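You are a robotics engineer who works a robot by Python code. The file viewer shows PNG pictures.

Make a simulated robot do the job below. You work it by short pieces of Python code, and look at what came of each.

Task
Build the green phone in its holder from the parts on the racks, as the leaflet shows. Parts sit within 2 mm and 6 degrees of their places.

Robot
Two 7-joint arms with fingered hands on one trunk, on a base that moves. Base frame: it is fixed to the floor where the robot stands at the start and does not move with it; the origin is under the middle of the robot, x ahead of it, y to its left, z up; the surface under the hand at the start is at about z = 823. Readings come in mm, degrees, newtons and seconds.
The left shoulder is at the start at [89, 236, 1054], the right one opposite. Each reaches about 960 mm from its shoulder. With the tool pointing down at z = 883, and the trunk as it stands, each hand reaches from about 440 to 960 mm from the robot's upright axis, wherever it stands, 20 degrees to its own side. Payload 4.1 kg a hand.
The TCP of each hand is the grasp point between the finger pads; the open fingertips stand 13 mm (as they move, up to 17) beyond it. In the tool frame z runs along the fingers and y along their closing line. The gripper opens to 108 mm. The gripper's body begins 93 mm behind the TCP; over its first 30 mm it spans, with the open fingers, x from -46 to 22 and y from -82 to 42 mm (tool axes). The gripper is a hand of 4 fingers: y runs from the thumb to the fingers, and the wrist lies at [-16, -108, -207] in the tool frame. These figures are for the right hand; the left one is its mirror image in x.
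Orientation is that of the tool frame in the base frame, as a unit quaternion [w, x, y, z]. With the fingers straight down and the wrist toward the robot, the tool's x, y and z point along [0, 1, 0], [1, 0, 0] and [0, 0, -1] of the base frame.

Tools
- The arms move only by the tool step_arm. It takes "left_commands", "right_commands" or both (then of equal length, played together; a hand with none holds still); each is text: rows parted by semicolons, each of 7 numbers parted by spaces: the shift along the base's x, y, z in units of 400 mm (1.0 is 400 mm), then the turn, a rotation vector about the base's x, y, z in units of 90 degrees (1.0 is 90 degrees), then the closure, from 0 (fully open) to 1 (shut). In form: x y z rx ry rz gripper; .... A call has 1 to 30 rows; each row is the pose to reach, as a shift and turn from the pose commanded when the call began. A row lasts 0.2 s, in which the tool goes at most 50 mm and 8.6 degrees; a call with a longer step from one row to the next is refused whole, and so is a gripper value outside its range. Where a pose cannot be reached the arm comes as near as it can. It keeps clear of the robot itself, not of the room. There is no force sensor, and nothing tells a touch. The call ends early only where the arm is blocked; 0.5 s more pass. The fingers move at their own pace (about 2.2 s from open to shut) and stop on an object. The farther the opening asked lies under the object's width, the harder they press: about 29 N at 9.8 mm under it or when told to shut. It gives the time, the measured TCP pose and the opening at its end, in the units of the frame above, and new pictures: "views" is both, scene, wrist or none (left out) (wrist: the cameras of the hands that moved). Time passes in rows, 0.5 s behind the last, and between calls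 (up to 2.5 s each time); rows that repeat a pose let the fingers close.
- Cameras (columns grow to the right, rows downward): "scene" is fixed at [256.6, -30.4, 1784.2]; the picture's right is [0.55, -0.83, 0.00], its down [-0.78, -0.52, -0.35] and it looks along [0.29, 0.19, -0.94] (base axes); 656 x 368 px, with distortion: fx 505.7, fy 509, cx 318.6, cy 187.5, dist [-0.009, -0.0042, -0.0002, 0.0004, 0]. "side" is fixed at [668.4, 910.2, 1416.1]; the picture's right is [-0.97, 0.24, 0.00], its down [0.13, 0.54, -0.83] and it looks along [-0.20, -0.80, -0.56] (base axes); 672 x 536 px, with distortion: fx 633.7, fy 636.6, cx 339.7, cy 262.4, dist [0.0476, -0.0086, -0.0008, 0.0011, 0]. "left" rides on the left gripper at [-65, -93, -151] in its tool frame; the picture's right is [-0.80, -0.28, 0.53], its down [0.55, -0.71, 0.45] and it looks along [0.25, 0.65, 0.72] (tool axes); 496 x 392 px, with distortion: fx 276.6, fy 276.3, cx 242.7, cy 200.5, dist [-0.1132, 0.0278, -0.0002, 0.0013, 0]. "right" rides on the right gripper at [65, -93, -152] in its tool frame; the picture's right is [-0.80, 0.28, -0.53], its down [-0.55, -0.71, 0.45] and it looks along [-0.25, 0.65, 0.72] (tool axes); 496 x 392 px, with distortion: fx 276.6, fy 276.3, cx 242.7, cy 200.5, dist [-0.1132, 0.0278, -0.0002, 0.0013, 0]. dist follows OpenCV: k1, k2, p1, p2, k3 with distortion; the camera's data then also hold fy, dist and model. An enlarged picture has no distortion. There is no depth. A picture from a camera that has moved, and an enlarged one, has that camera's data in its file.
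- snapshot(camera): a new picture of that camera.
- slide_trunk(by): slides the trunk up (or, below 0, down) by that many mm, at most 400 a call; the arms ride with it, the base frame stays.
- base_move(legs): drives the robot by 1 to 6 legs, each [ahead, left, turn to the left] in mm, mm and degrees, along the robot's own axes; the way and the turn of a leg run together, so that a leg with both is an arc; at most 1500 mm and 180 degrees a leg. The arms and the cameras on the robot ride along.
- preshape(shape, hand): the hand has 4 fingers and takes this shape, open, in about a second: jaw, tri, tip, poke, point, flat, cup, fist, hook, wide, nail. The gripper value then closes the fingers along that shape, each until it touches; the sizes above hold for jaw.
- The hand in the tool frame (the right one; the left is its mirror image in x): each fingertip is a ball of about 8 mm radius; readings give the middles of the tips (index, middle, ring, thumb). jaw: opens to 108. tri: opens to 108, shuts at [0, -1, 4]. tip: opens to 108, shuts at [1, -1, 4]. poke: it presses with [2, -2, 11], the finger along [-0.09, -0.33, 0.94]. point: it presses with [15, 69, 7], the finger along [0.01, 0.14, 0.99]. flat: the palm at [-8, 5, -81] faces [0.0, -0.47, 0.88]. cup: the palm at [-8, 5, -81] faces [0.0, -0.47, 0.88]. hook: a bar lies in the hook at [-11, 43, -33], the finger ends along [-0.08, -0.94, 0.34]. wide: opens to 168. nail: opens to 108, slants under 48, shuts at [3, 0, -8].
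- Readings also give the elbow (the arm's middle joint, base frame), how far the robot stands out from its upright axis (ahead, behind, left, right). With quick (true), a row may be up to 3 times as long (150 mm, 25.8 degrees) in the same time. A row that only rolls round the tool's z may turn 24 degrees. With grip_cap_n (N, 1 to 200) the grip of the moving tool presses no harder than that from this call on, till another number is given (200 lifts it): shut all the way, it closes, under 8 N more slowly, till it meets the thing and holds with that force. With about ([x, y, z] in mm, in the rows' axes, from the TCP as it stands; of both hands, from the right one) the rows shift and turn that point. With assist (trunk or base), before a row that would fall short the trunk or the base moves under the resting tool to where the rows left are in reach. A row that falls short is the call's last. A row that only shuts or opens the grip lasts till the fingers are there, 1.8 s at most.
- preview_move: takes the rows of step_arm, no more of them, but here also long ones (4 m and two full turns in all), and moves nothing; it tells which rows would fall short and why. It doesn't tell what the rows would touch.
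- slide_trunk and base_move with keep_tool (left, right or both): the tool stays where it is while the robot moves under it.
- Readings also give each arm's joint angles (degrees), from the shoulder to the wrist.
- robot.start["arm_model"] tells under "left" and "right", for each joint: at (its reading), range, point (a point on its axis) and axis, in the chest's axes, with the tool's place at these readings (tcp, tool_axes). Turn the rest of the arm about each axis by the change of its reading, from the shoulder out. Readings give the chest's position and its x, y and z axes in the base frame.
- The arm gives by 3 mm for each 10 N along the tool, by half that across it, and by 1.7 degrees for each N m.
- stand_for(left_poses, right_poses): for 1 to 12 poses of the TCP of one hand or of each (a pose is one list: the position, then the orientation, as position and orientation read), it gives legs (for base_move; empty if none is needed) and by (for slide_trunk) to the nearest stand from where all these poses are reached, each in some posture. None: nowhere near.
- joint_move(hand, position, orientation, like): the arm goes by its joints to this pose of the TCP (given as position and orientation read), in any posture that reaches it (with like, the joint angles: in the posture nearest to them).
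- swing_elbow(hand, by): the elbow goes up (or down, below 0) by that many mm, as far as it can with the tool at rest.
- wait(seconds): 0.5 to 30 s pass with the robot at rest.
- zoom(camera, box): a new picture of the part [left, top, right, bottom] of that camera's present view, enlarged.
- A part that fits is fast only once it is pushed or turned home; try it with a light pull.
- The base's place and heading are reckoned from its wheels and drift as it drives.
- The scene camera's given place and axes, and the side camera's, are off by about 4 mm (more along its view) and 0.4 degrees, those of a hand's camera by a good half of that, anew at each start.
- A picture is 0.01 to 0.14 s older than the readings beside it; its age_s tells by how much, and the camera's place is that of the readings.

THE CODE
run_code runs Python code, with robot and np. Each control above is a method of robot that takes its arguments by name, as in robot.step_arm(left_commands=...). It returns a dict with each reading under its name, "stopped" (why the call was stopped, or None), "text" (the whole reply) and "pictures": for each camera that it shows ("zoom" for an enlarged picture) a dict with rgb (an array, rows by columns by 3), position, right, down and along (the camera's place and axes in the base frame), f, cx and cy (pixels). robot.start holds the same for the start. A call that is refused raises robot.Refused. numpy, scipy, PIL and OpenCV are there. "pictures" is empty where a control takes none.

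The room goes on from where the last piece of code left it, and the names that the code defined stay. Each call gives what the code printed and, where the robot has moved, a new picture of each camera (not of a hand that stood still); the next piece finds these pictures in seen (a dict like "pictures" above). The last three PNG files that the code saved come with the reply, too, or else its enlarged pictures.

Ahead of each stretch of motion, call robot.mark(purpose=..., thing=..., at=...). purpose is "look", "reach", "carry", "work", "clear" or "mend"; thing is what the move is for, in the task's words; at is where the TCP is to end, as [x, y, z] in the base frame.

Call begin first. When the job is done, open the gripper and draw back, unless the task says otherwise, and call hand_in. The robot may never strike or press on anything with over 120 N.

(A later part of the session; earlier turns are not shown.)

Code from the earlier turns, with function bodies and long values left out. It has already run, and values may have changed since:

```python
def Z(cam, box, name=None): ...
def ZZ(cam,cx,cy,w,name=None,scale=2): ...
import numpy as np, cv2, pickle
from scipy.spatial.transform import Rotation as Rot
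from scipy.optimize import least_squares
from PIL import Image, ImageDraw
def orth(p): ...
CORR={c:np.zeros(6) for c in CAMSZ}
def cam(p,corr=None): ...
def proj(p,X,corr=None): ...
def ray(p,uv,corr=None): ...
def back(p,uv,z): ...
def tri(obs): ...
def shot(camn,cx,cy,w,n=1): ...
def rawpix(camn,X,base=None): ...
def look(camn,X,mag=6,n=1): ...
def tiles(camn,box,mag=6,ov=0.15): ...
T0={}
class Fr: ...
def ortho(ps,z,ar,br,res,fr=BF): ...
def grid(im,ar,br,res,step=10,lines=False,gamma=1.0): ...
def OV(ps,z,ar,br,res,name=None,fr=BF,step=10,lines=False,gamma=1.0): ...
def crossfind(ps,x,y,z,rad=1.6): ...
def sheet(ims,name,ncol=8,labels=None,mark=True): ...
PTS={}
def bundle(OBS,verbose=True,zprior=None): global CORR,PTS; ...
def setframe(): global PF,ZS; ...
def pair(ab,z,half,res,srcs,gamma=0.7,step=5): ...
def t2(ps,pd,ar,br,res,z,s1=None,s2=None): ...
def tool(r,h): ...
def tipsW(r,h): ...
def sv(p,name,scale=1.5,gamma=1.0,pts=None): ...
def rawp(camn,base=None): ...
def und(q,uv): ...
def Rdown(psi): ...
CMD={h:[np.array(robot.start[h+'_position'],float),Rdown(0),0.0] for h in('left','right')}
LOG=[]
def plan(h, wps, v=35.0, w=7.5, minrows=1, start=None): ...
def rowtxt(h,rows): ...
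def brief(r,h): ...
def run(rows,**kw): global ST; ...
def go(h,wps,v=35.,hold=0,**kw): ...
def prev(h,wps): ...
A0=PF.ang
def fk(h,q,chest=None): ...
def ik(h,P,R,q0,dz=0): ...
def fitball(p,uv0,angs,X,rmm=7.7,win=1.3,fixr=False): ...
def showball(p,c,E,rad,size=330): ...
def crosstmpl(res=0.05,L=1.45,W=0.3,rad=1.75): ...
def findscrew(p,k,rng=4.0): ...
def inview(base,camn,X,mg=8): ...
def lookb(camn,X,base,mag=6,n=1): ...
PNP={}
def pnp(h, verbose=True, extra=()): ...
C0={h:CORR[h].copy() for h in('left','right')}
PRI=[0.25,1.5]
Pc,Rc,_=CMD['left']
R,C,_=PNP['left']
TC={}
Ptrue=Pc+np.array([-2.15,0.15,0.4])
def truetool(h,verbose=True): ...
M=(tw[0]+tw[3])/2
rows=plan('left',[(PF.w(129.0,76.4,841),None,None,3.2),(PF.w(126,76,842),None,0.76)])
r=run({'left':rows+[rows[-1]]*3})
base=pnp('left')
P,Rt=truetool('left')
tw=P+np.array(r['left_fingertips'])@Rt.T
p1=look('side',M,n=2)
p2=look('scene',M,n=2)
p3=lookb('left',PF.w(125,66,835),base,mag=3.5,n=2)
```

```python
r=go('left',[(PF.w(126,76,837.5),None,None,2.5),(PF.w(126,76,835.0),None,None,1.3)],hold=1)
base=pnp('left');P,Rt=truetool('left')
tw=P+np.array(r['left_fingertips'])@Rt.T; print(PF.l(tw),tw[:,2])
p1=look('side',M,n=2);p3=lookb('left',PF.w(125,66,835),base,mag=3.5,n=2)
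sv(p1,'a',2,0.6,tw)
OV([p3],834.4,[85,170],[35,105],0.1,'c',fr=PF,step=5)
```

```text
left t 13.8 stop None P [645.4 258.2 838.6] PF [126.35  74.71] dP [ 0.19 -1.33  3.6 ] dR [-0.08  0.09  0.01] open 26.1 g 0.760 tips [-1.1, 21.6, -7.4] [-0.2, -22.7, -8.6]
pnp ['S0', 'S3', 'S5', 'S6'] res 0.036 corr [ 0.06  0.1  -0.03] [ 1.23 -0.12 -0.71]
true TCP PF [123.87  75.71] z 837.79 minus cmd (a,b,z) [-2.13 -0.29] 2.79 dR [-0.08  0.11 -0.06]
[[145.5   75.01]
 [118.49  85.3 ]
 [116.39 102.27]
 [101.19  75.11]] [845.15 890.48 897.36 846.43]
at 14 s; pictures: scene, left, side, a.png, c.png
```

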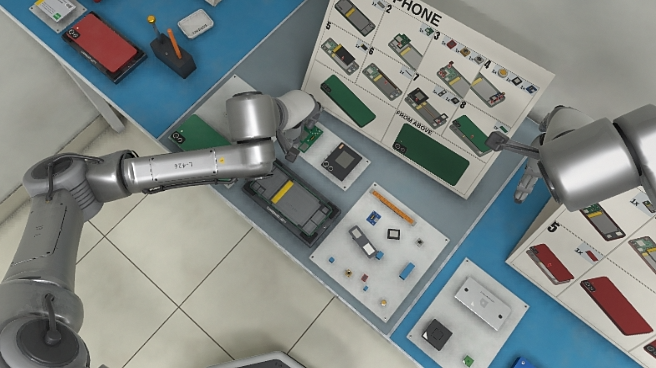

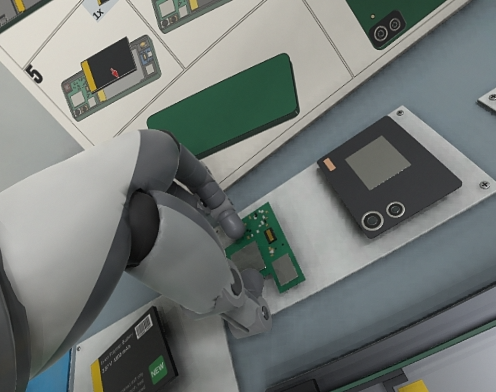

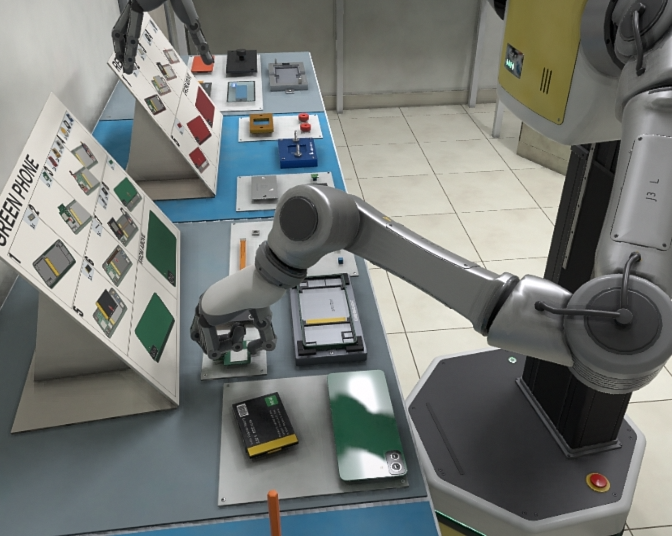

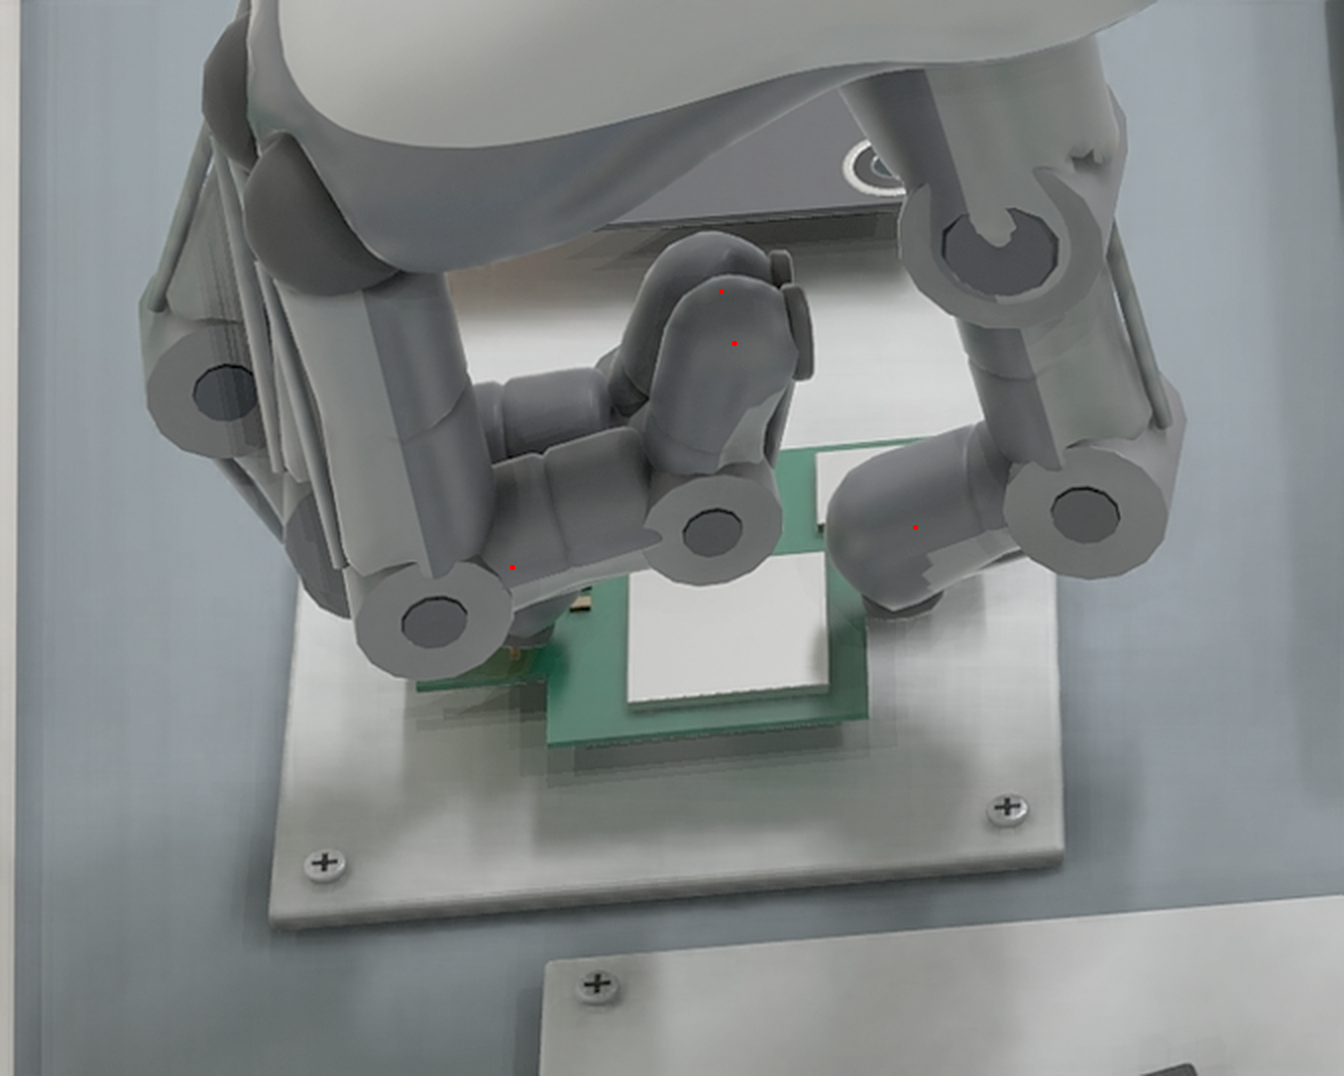

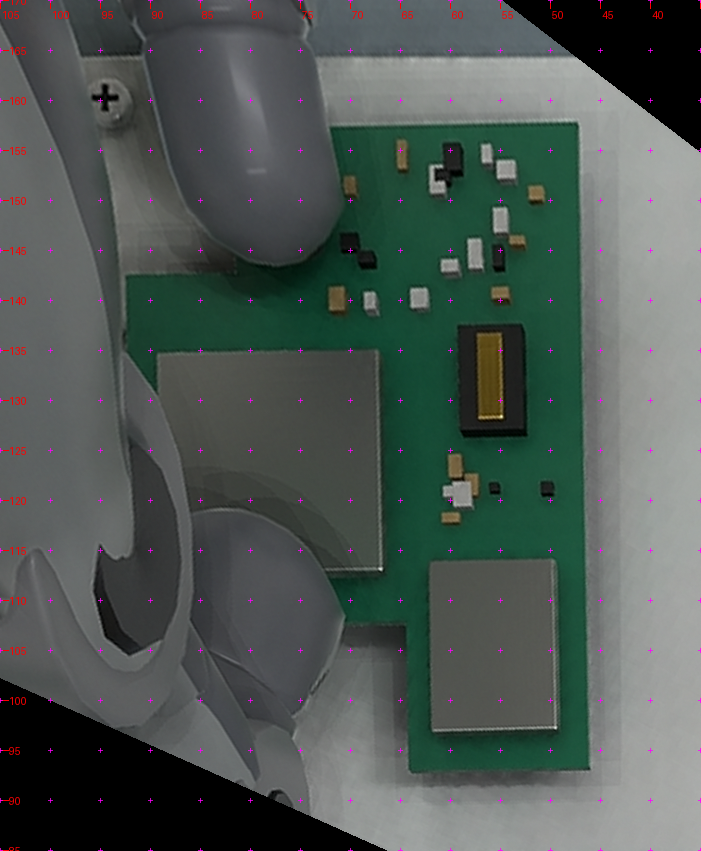

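```python
robot.mark(purpose='reach',thing='main board',at=[float(v) for v in PF.w(126.8,89.2,836.1)])
r=go('left',[(PF.w(126,76,841),None,None,3),(PF.w(126.8,89.2,842),None,0.675,5),(PF.w(126.8,89.2,838.5),None,None,2),(PF.w(126.8,89.2,836.1),None,None,1.2)],hold=1)
base=pnp('left');P,Rt=truetool('left')
tw=P+np.array(r['left_fingertips'])@Rt.T; print(PF.l(tw),tw[:,2])
p1=look('side',M,n=2);p3=lookb('left',PF.w(125,76,835),base,mag=3.5,n=2)
sv(p1,'a',2,0.6,tw)
OV([p3],834.4,[85,170],[35,105],0.1,'c',fr=PF,step=5)
```

```text
left t 15.9 stop None P [646.  272.4 837.6] PF [125.15  88.87] dP [-1.68 -0.12  1.5 ] dR [-0.14  0.33 -0.07] open 35.4 g 0.675 tips [-1.4, 24.4, -8.0] [1.1, -25.7, -8.1]
pnp ['S0', 'S5'] res 0.0 corr [ 0.06 -0.06 -0.09] [ 0.72  0.32 -0.13]
true TCP PF [123.73  89.23] z 837.45 minus cmd (a,b,z) [-3.07  0.03] 1.35 dR [-0.2   0.39 -0.19]
[[148.2   88.25]
 [119.58  99.88]
 [116.58 115.97]
 [ 98.06  89.95]] [845.3  888.53 896.98 845.71]
at 16 s; pictures: scene, left, side, a.png, c.png
```

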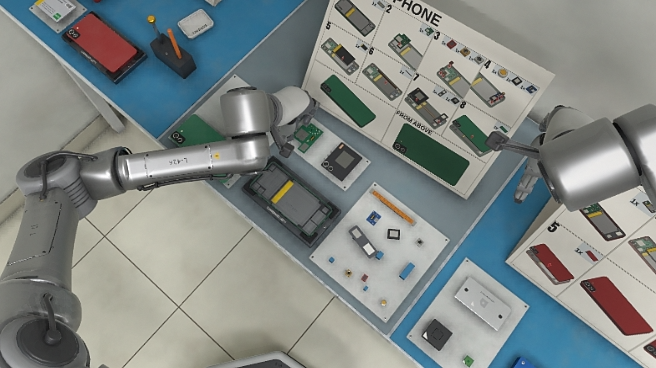

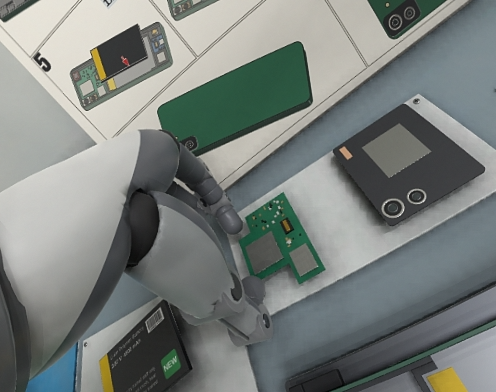

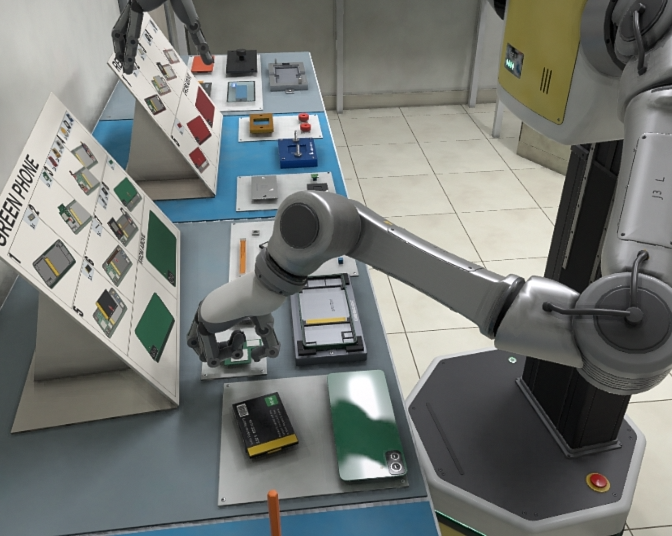

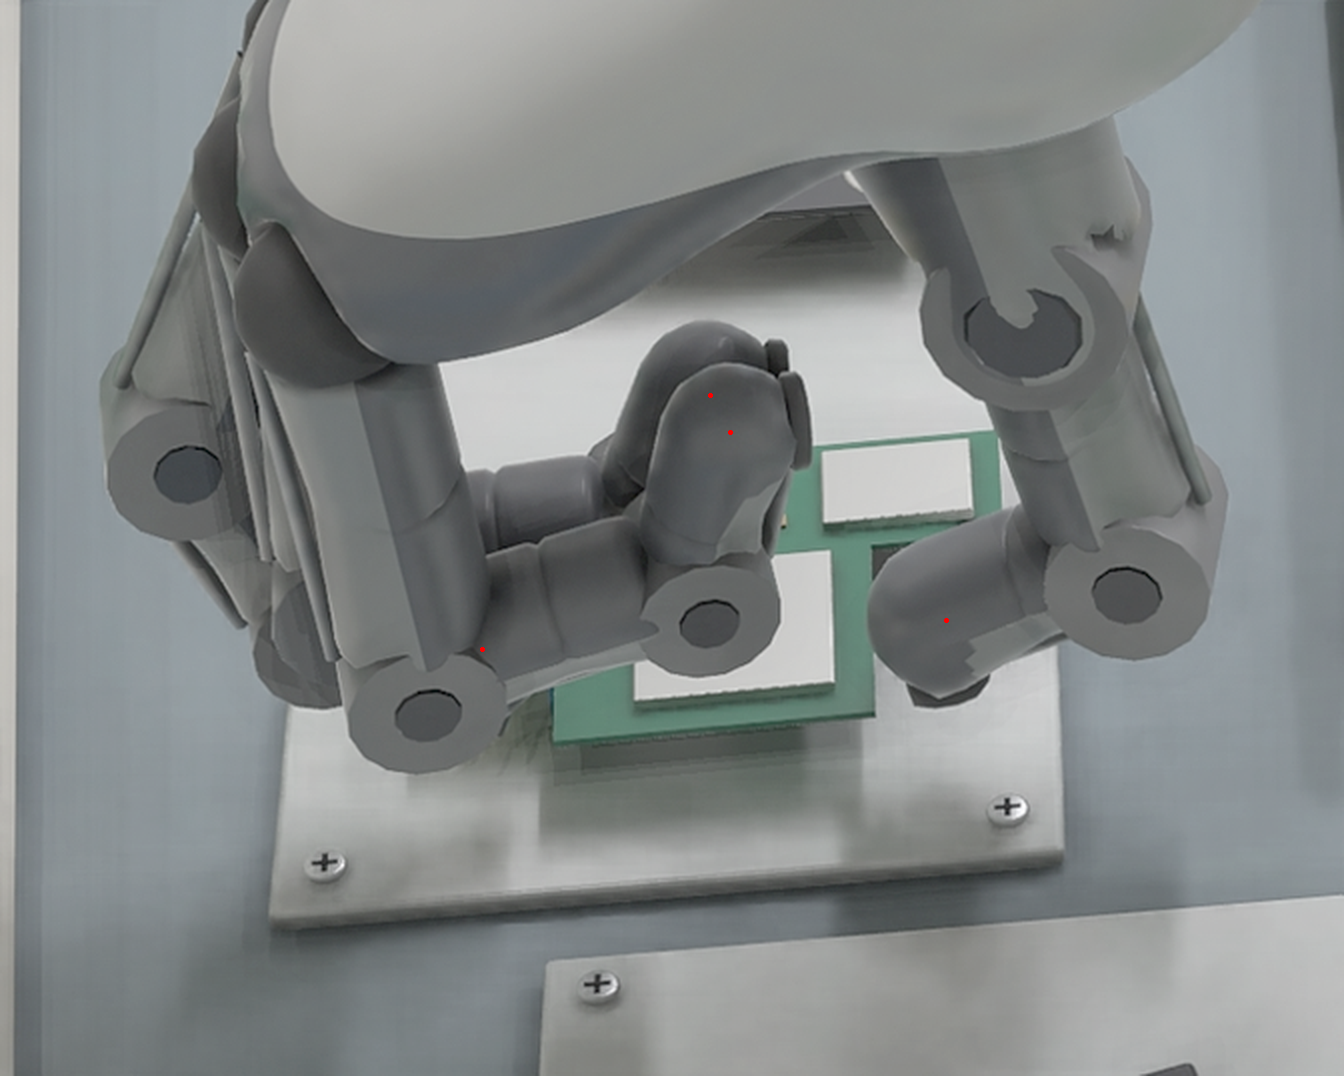

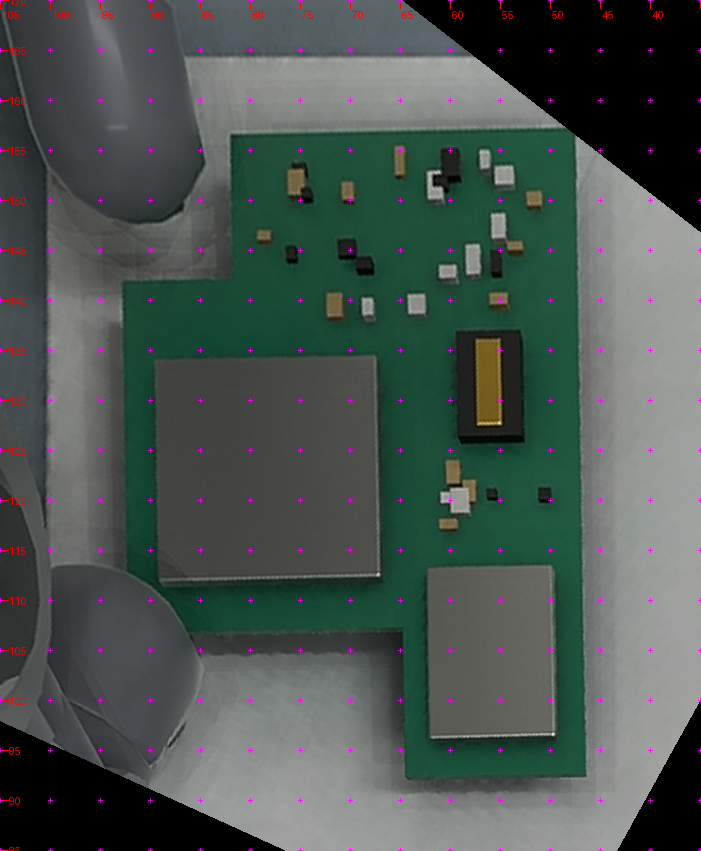

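```python
LM={}
def addlm(name,a,b,z,src,h=3.0):
    res=0.1; G=ortho(src,z,[a-h,a+h],[b-h,b+h],res,PF).astype(np.float32)
    LM[name]=dict(ab=(a,b),z=z,h=h,t=G); PTS[name]=PF.w(a,b,z)
def gradim(G):
    G=cv2.GaussianBlur(G,(0,0),2.0); gx=cv2.Sobel(G,cv2.CV_32F,1,0);gy=cv2.Sobel(G,cv2.CV_32F,0,1)
    return np.sqrt((gx**2+gy**2).sum(2))
def findlm(p,k,rng=3.5):
    L=LM[k];res=0.1;a,b=L['ab'];h=L['h']+rng
    G=ortho([p],L['z'],[a-h,a+h],[b-h,b+h],res,PF).astype(np.float32)
    t=gradim(L['t'])[4:-4,4:-4]; m=cv2.matchTemplate(gradim(G),t,cv2.TM_CCOEFF_NORMED); r0,c0=np.unravel_index(m.argmax(),m.shape); n=t.shape[0]//2
    if not(0<r0<m.shape[0]-1 and 0<c0<m.shape[1]-1): return None,0
    dr=0.5*(m[r0-1,c0]-m[r0+1,c0])/(m[r0-1,c0]-2*m[r0,c0]+m[r0+1,c0]); dc=0.5*(m[r0,c0-1]-m[r0,c0+1])/(m[r0,c0-1]-2*m[r0,c0]+m[r0,c0+1])
    return proj(p,PF.w(a+h-(r0+dr+n)*res,b+h-(c0+dc+n)*res,L['z'])),m.max()
def lmz(a,b,z0,src1,src2,h=3.0):
    # height at which two cameras agree on a flat patch
    addlm('_',a,b,z0,src1,h); best=(None,0,None)
    for p in src2:
        u,v=proj(p,PTS['_']);H,W=p['rgb'].shape[:2]
        if 40<u<W-40 and 40<v<H-40:
            uv,sc=findlm(p,'_')
            if sc>best[1]: best=(uv,sc,p)
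    X0=PTS.pop('_');LM.pop('_')
    if best[0] is None: return None
    X,e=tri([(src1[0],proj(src1[0],X0)),(best[2],best[0])]); return np.r_[PF.l(X),X[2],e[0],best[1]]
cand={'ts1':(152,-13,835),'ts2':(152,-41,835),'ts3':(121.8,-13,835),'ts4':(121.8,-41,835),'ts5':(160.5,-3,835),
 'bt1':(73.5,173,837.5),'bt2':(76,159,837.5),'bt3':(89,162,837.5),'bt4':(86,176,837.5),'bt5':(112,184,837.5),'bt6':(123,170,837.5),'bt7':(57,222,837.5),
 'tx1':(-43.5,20,836.5),'tx2':(-43.5,0,836.5),'tx3':(-43.5,-22,836.5),'fl1':(-12,-1,838.4),'fl2':(-12,-25,838.4),'fl3':(27.8,17.3,838.4),'fl4':(-27.8,17.3,838.4),
 'ls1':(31,-173.7,834.9),'ls2':(26.3,-193.2,834.9),'ls3':(12.8,-190.1,834.9),'ls4':(38.6,-137.5,834.9),'ls5':(27,-134.7,834.9),'ls6':(17.6,-170.7,834.9),'bc1':(-35.7,276.2,835.3)}
for k,(a,b,z) in cand.items():
    o=lmz(a,b,z,T0['scene'],T0['side']); print(k,o)
    if o is not None and o[3]<0.15 and o[4]>0.6: addlm(k,o[0],o[1],o[2],T0['scene'])
def pnp(h,verbose=True,skip=()):
    base=robot.snapshot(camera=h)['pictures'][h]; ob=[]; shots=[]
    CORR[h]=C0[h].copy()
    for k in list(PTS):
        if k not in skip and (k[0] in 'SH' or k in LM) and inview(base,h,PTS[k]):
            p=None
            for s in shots:
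                u,v=proj(s,PTS[k])
                if 70<u<426 and 70<v<322: p=s
            if p is None: p=lookb(h,PTS[k],base,mag=5); shots.append(p)
            uv,sc=findscrew(p,k) if k[0] in 'SH' else findlm(p,k)
            if sc>(0.76 if k[0] in 'SH' else 0.72): ob.append((k,p,uv))
    def f(x):
        co={h:x/np.array([1000]*3+[1]*3)}; r=[]
        for k,p,uv in ob:
            d=np.linalg.norm(PTS[k]-p['position']); r+=list((proj(p,PTS[k],co)-uv)*d/p['f']/0.06)
        d=co[h]-C0[h]; return np.r_[r,d[:3]/np.radians(PRI[0]),d[3:]/PRI[1]]
    x0=C0[h]*np.array([1000]*3+[1]*3)
    while True:
        s=least_squares(f,x0,loss='soft_l1',f_scale=1.5); e=np.linalg.norm(s.fun[:-6].reshape(-1,2),axis=1)*0.06
        if len(e) and e.max()>0.25: ob.pop(int(e.argmax()))
        else: break
    CORR[h]=s.x/np.array([1000]*3+[1]*3)
    R,C=cam(rawp(h,base)); PNP[h]=(R,C,base)
    if verbose: print('pnp',[o[0] for o in ob],'res %.2f'%(e.max() if len(e) else -1),'corr',np.degrees(CORR[h][:3]),CORR[h][3:])
    return base
C0['left']=np.r_[np.radians([0.08,0.12,-0.05]),1.1,-0.5,-0.1]; PRI=[0.15,0.9]
base=pnp('left');P,Rt=truetool('left')
p1=look('side',M,n=1);sv(p1,'a',1)
```

```text
ts1 [152.02 -12.98 834.94   0.     0.98]
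ts2 [152.01 -40.99 834.96   0.     0.97]
ts3 [121.81 -13.   834.99   0.01   0.98]
ts4 [121.83 -40.99 834.96   0.02   0.97]
ts5 [160.53  -2.98 834.93   0.     0.98]
bt1 [ 73.24 172.54 838.5    0.04   0.98]
bt2 [ 75.74 158.54 838.53   0.06   0.96]
bt3 [ 88.68 161.56 838.49   0.     0.99]
bt4 [ 85.69 175.57 838.44   0.01   0.98]
bt5 [111.65 183.57 838.43   0.02   0.96]
bt6 [122.66 169.58 838.43   0.01   0.98]
bt7 [ 56.73 221.48 838.53   0.03   0.72]
tx1 [-43.4   20.17 835.94   0.01   0.93]
tx2 [-43.4    0.14 835.98   0.     0.9 ]
tx3 [-43.4  -21.87 835.99   0.     0.95]
fl1 [-11.99  -1.04 838.53   0.04   0.93]
fl2 [-12.01 -25.04 838.56   0.02   0.95]
fl3 [ 28.48  17.37 837.88   0.54   0.49]
fl4 [-28.63  17.56 838.12   0.89   0.49]
ls1 [  30.97 -173.7   834.91    0.03    0.97]
ls2 [  26.27 -193.2   834.93    0.02    0.94]
ls3 [  12.76 -190.1   834.92    0.03    0.95]
ls4 [  38.61 -137.49  834.85    0.      0.97]
ls5 [  26.97 -134.69  834.89    0.03    0.96]
ls6 [  17.56 -170.69  834.91    0.04    0.96]
bc1 [-35.64 276.29 835.14   0.03   0.92]
pnp ['S0', 'S5', 'ts1', 'ts2', 'ts3', 'ts4', 'ts5', 'bt1', 'bt2', 'bt3', 'bt4', 'bt5', 'bt6'] res 0.13 corr [ 0.08  0.19 -0.08] [2.1  0.05 0.21]
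true TCP PF [123.95  88.72] z 836.99 minus cmd (a,b,z) [-2.85 -0.48] 0.89 dR [-0.04  0.24 -0.06]
at 16 s; pictures: a.png
```

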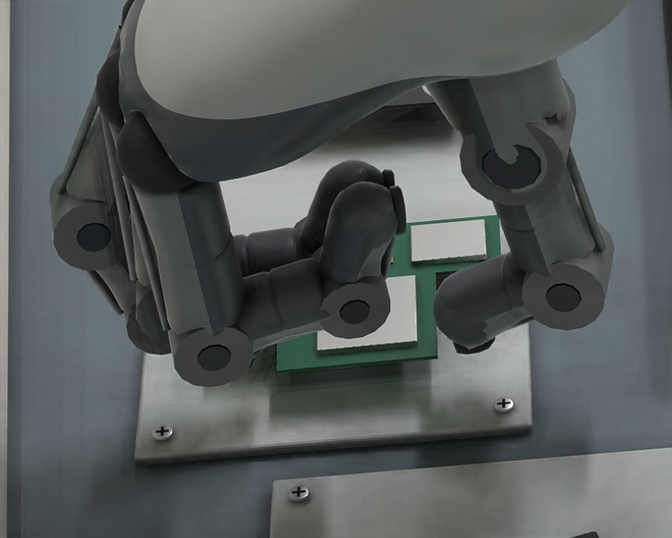

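```python
r=go('left',[(PF.w(126.6,89.2,835.4),None,None),(None,None,0.72),(None,None,0.76),(None,None,0.80),(None,None,0.86)],hold=1,grip_cap_n=5)
base=pnp('left');P,Rt=truetool('left')
tw=P+np.array(r['left_fingertips'])@Rt.T; print(PF.l(tw),tw[:,2])
p1=look('side',M,n=2);p3=lookb('left',PF.w(125,76,835),base,mag=3.5,n=2)
sv(p1,'a',2,0.6,tw)
OV([p3],834.4,[85,170],[35,105],0.1,'c',fr=PF,step=5)
```

```text
left t 18.2 stop None P [645.6 271.  837.6] PF [124.93  87.43] dP [-1.88 -1.54  2.2 ] dR [-0.14  0.33 -0.07] open 14.9 g 0.860 tips [-2.4, 15.8, -6.8] [-1.1, -15.8, -9.1]
pnp ['S0', 'S5', 'ts1', 'ts2', 'ts3', 'ts4', 'ts5', 'bt1', 'bt2', 'bt3', 'bt4', 'bt5', 'bt6'] res 0.13 corr [ 0.16  0.2  -0.04] [ 1.87 -0.22  0.11]
true TCP PF [123.01  88.67] z 836.51 minus cmd (a,b,z) [-3.59 -0.53] 1.11 dR [-0.05  0.18 -0.06]
[[138.87  86.57]
 [118.9   97.56]
 [115.61 115.21]
 [107.26  87.3 ]] [843.27 887.61 896.1  845.66]
at 18 s; pictures: scene, left, side, a.png, c.png
```

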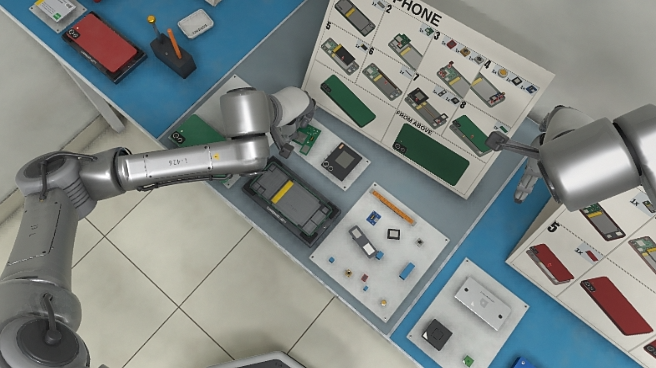

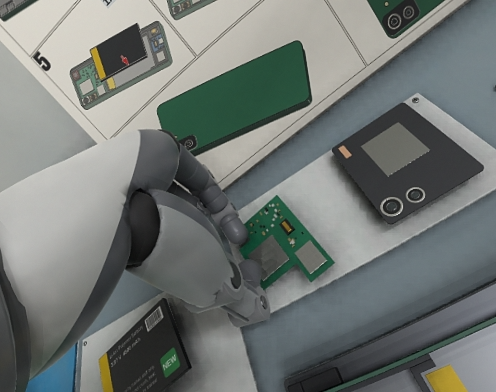

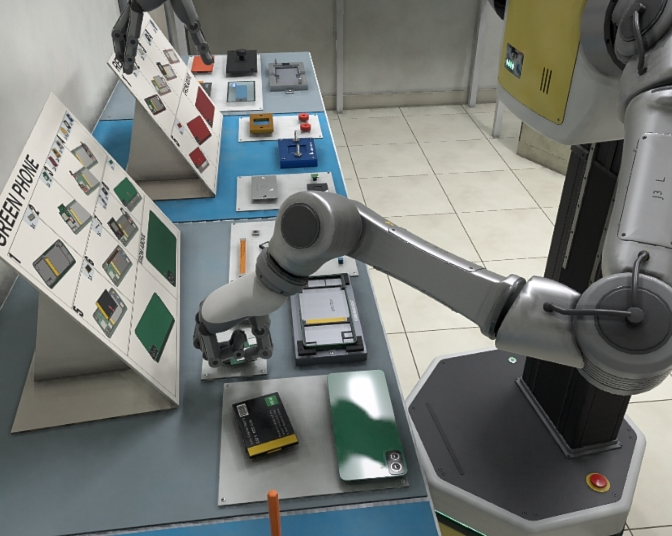

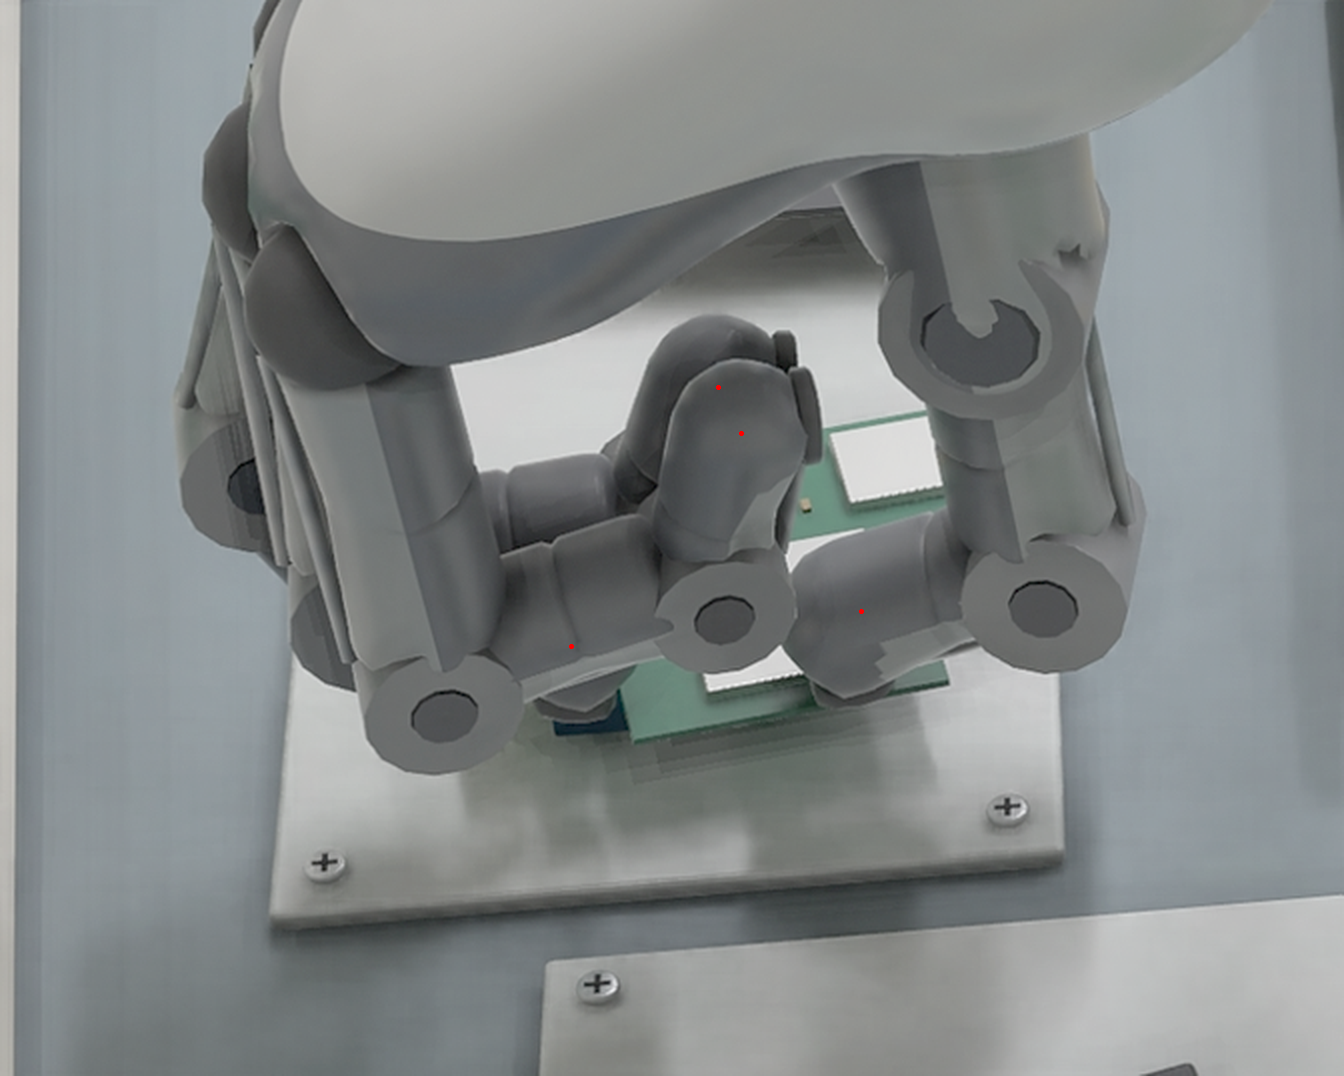

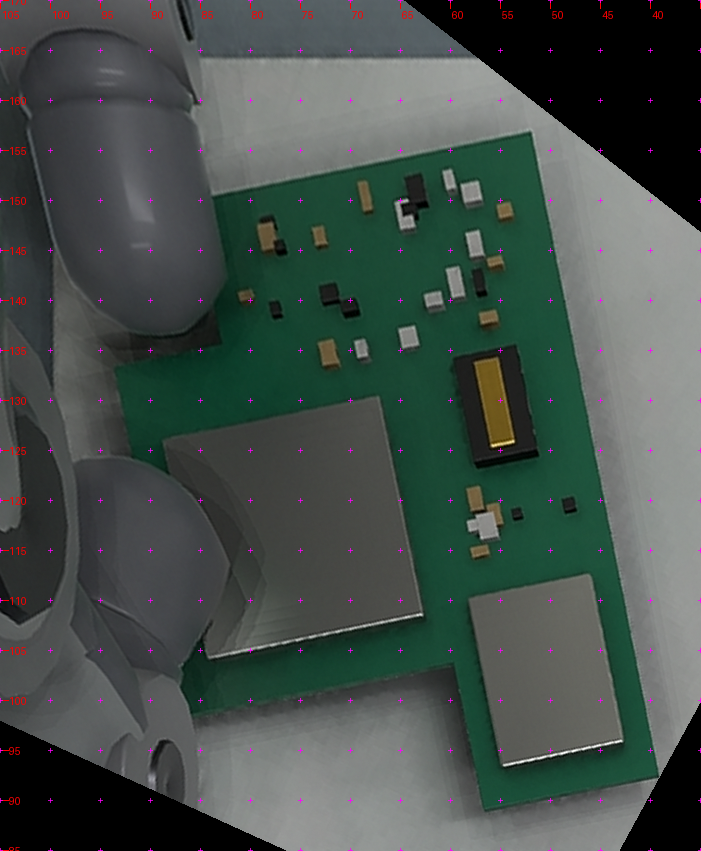

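```python
def vslice(p,b,ar,zr,res,fr=None):
    fr=fr or PF
    A,Zz=np.meshgrid(ar[1]-np.arange(int((ar[1]-ar[0])/res)+1)*res,zr[1]-np.arange(int((zr[1]-zr[0])/res)+1)*res)
    uv=proj(p,fr.w(A,np.full_like(A,b),Zz)).astype(np.float32)
    im=cv2.remap(p['rgb'],uv[...,0],uv[...,1],cv2.INTER_CUBIC); im=Image.fromarray((255*(im/255.)**0.55).astype(np.uint8)); d=ImageDraw.Draw(im,'RGBA')
    for z in np.arange(np.ceil(zr[0]/2)*2,zr[1],2):
        y=(zr[1]-z)/res; d.line([0,y,im.width,y],fill=(255,0,0,45)); d.text((0,y-10),'%g'%z,fill=(255,0,0,255))
    for a in np.arange(np.ceil(ar[0]/5)*5,ar[1],5):
        x=(ar[1]-a)/res; d.line([x,0,x,im.height],fill=(255,0,0,45)); d.text((x+2,0),'%g'%a,fill=(255,0,0,255))
    return im
p1=look('side',PF.w(123,88,838),n=6)
vslice(p1,87,[85,160],[822,862],0.055).save('a.png')
p3=lookb('left',tw[0]+[0,0,-5],base,mag=6,n=3);p4=lookb('left',tw[3]+[0,0,-5],base,mag=6,n=3)
Image.fromarray(np.hstack([sv(p3,None,1.5,0.55,tw),sv(p4,None,1.5,0.55,tw)])).save('b.png')
p2=look('scene',M,n=3);OV([p2],834.4,[85,170],[35,105],0.1,'c',fr=PF,step=5,gamma=0.6)
for L in LOG: print(L['left_opening'],L['left_fingertips'][0],L['left_fingertips'][3])
```

```text
31.7 [-1.0, 23.6, -7.7] [-0.5, -24.1, -9.1]
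20.0 [-2.3, 17.7, -7.5] [-1.5, -17.0, -9.2]
20.0 [-2.3, 17.7, -7.5] [-0.9, -17.9, -8.2]
0.0 [-4.1, 5.8, -8.5] [-3.2, -5.5, -9.5]
25.6 [-1.1, 21.6, -7.4] [-0.2, -22.7, -8.6]
26.1 [-1.1, 21.6, -7.4] [-0.2, -22.7, -8.6]
35.4 [-1.4, 24.4, -8.0] [1.1, -25.7, -8.1]
14.9 [-2.4, 15.8, -6.8] [-1.1, -15.8, -9.1]
at 18 s; pictures: a.png, b.png, c.png
```

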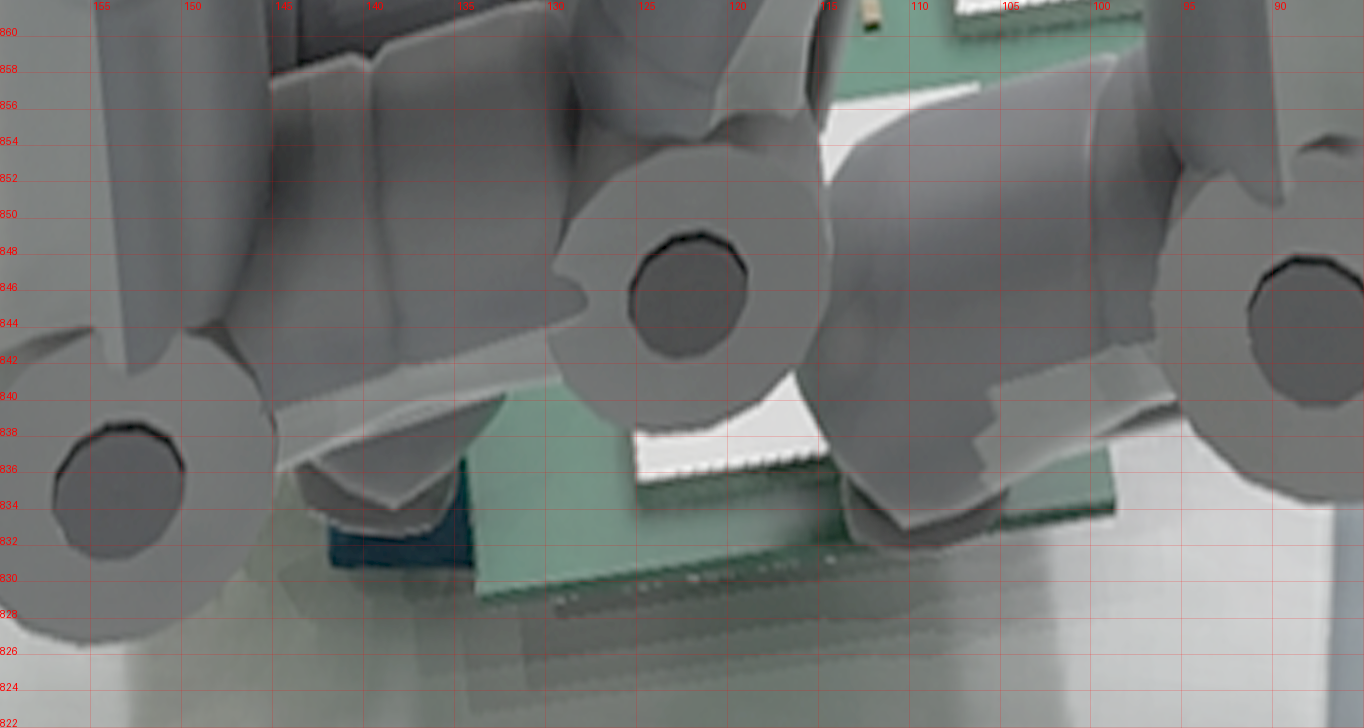

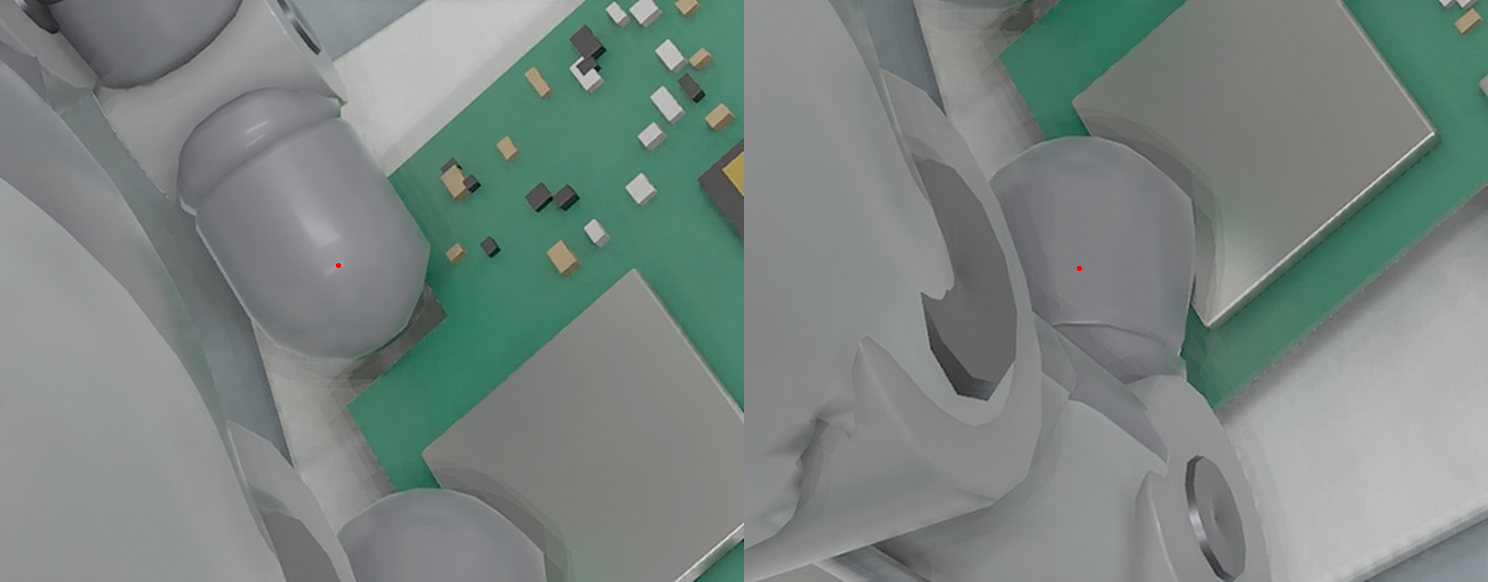

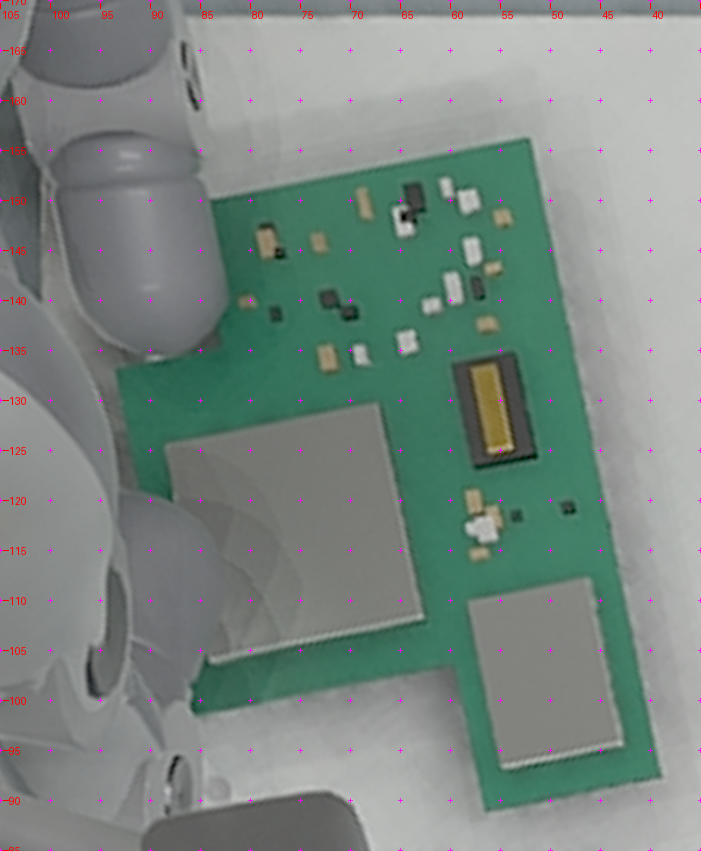

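```python
robot.mark(purpose='mend',thing='main board',at=[float(v) for v in PF.w(119,86.7,833.3)])
r=go('left',[(PF.w(127.2,89.2,841),None,None,3),(PF.w(121,87.5,843),Rdown(A0+11.1),0.665,2.2),(PF.w(119,86.7,841),None,None,3),(PF.w(119,86.7,833.3),None,None,2)],hold=1)
base=pnp('left');P,Rt=truetool('left')
tw=P+np.array(r['left_fingertips'])@Rt.T; print(PF.l(tw),tw[:,2])
p1=look('side',PF.w(118,86,838),n=2);p3=lookb('left',PF.w(120,76,835),base,mag=3.5,n=2)
sv(p1,'a',2,0.6,tw)
OV([p3],834.4,[85,170],[35,105],0.1,'c',fr=PF,step=5)
```

```text
left t 20.7 stop None P [638.9 270.2 834.5] PF [118.38  85.79] dP [-0.73 -0.83  1.2 ] dR [ 0.07  0.41 -0.02] open 34.8 g 0.665 tips [-0.8, 26.1, -6.4] [0.4, -25.8, -8.9]
pnp ['S5', 'ts1', 'ts2', 'ts3', 'ts4', 'ts5', 'bt1', 'bt2', 'bt3', 'bt4', 'bt5', 'bt7'] res 0.11 corr [0.17 0.09 0.  ] [ 0.41  0.24 -0.83]
true TCP PF [115.55  86.46] z 834.88 minus cmd (a,b,z) [-3.45 -0.24] 1.58 dR [ 0.06  0.33 -0.04]
[[141.35  90.68]
 [110.12  94.39]
 [103.83 111.19]
 [ 90.2   81.9 ]] [841.13 886.02 894.56 843.93]
at 21 s; pictures: scene, left, side, a.png, c.png
```

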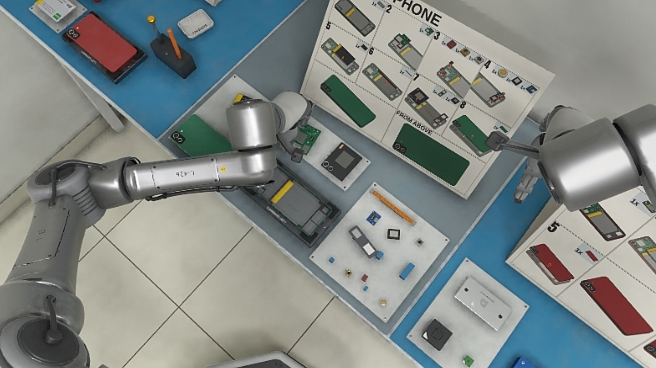

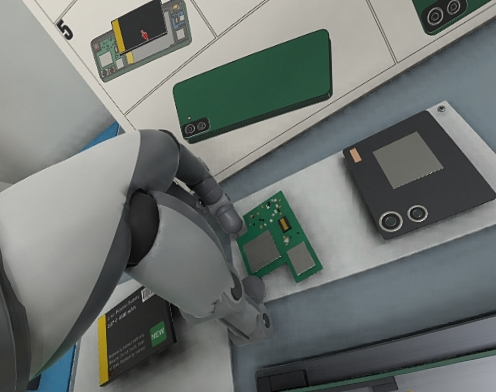

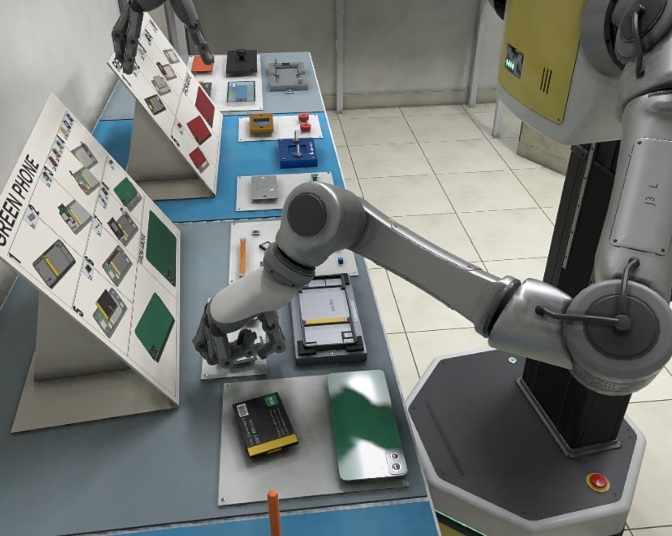

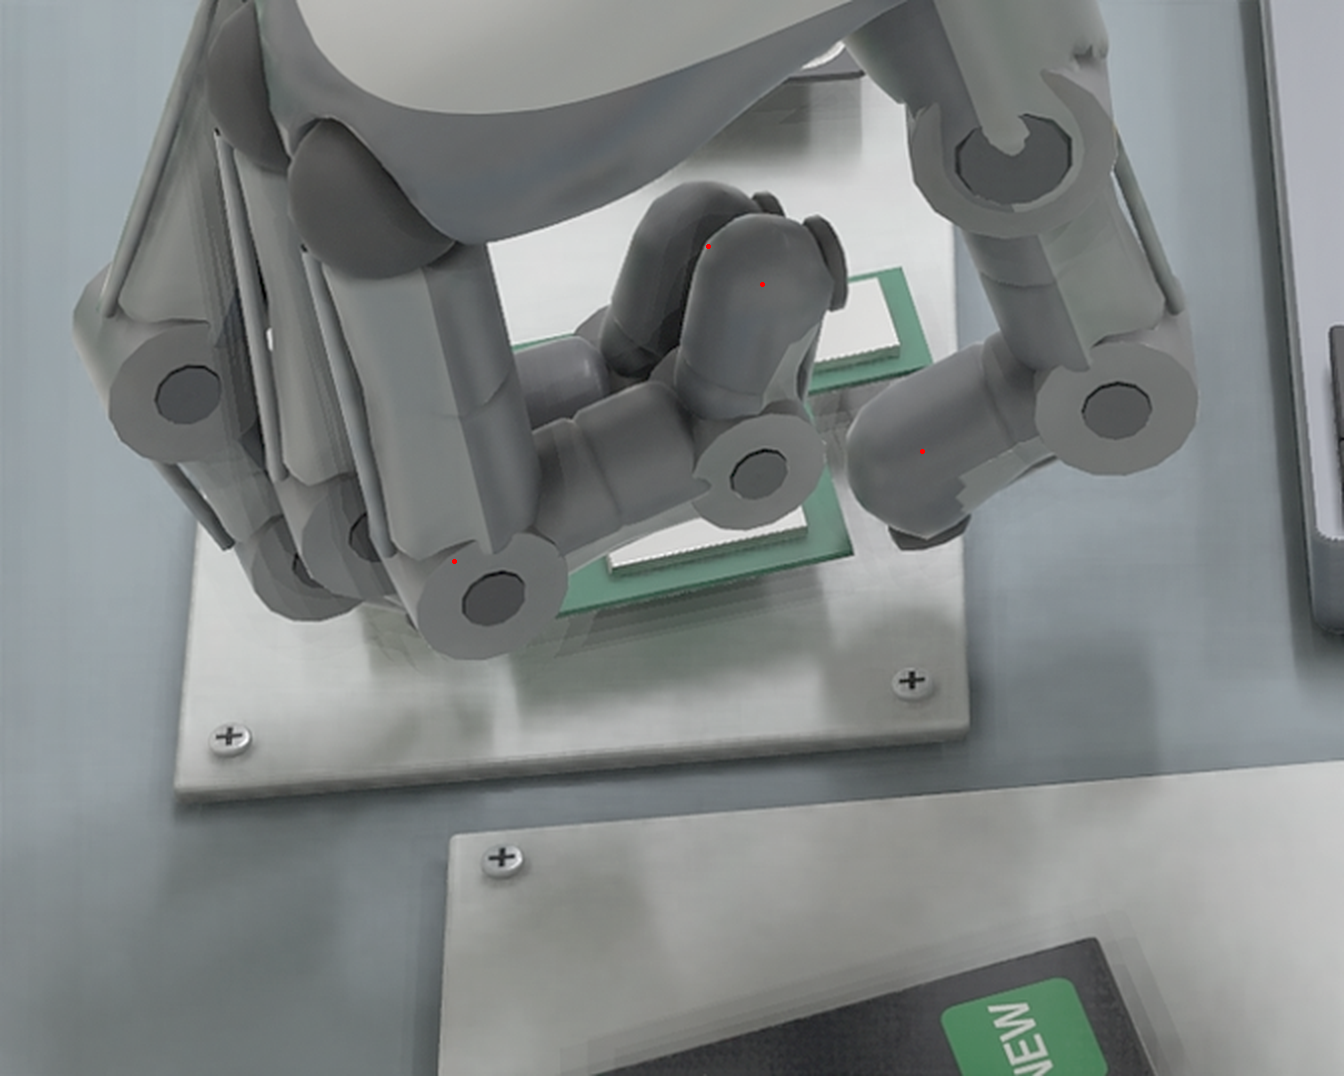

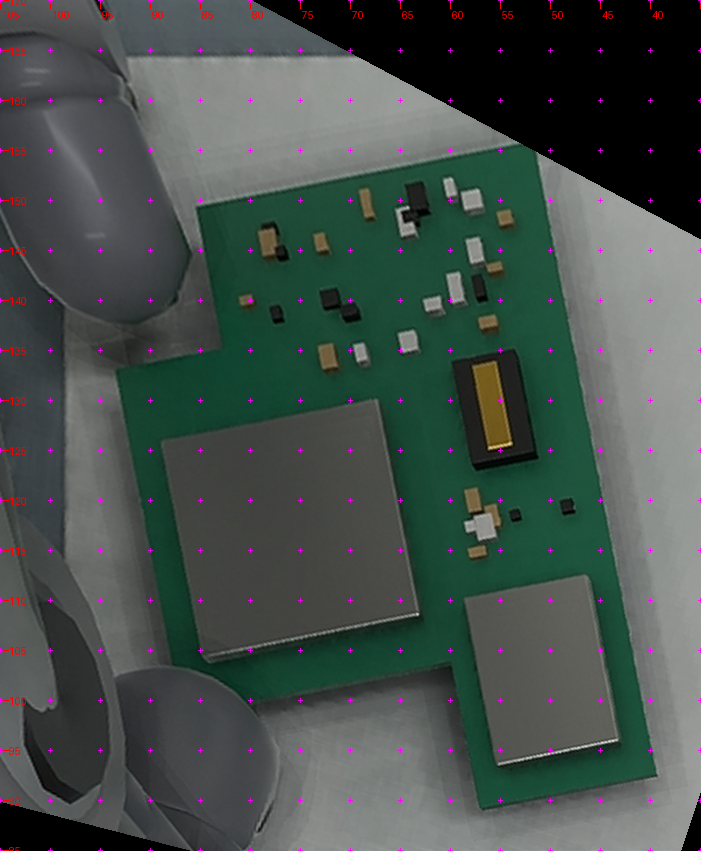

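```python
r=go('left',[(PF.w(119.6,86.8,832.3),None,None),(None,None,None),(None,None,0.70),(None,None,0.73),(None,None,0.76),(None,None,0.79),(None,None,0.82),(None,None,0.85)],hold=1,grip_cap_n=5)
base=pnp('left');P,Rt=truetool('left')
tw=P+np.array(r['left_fingertips'])@Rt.T; print(PF.l(tw),tw[:,2])
p1=look('side',PF.w(118,86,838),n=2);p3=lookb('left',PF.w(120,76,835),base,mag=3.5,n=2)
sv(p1,'a',2,0.6,tw)
OV([p3],834.4,[85,170],[35,105],0.1,'c',fr=PF,step=5)
```

```text
left t 22.9 stop None P [640.8 270.1 835.5] PF [120.28  85.93] dP [ 0.57 -0.95  3.2 ] dR [ 0.07  0.41 -0.02] open 28.2 g 0.850 tips [-0.1, 22.6, -8.1] [0.3, -22.4, -8.5]
pnp ['S5', 'ts1', 'ts2', 'ts3', 'ts4', 'ts5', 'bt1', 'bt2', 'bt3', 'bt4', 'bt5'] res 0.06 corr [ 0.19 -0.01 -0.03] [ 1.12  0.4  -0.89]
true TCP PF [116.69  86.41] z 833.52 minus cmd (a,b,z) [-2.91 -0.39] 1.22 dR [ 0.04  0.28 -0.05]
[[138.93  90.64]
 [112.72  94.74]
 [106.05 111.87]
 [ 94.69  82.41]] [841.51 895.14 902.87 842.13]
at 23 s; pictures: scene, left, side, a.png, c.png
```

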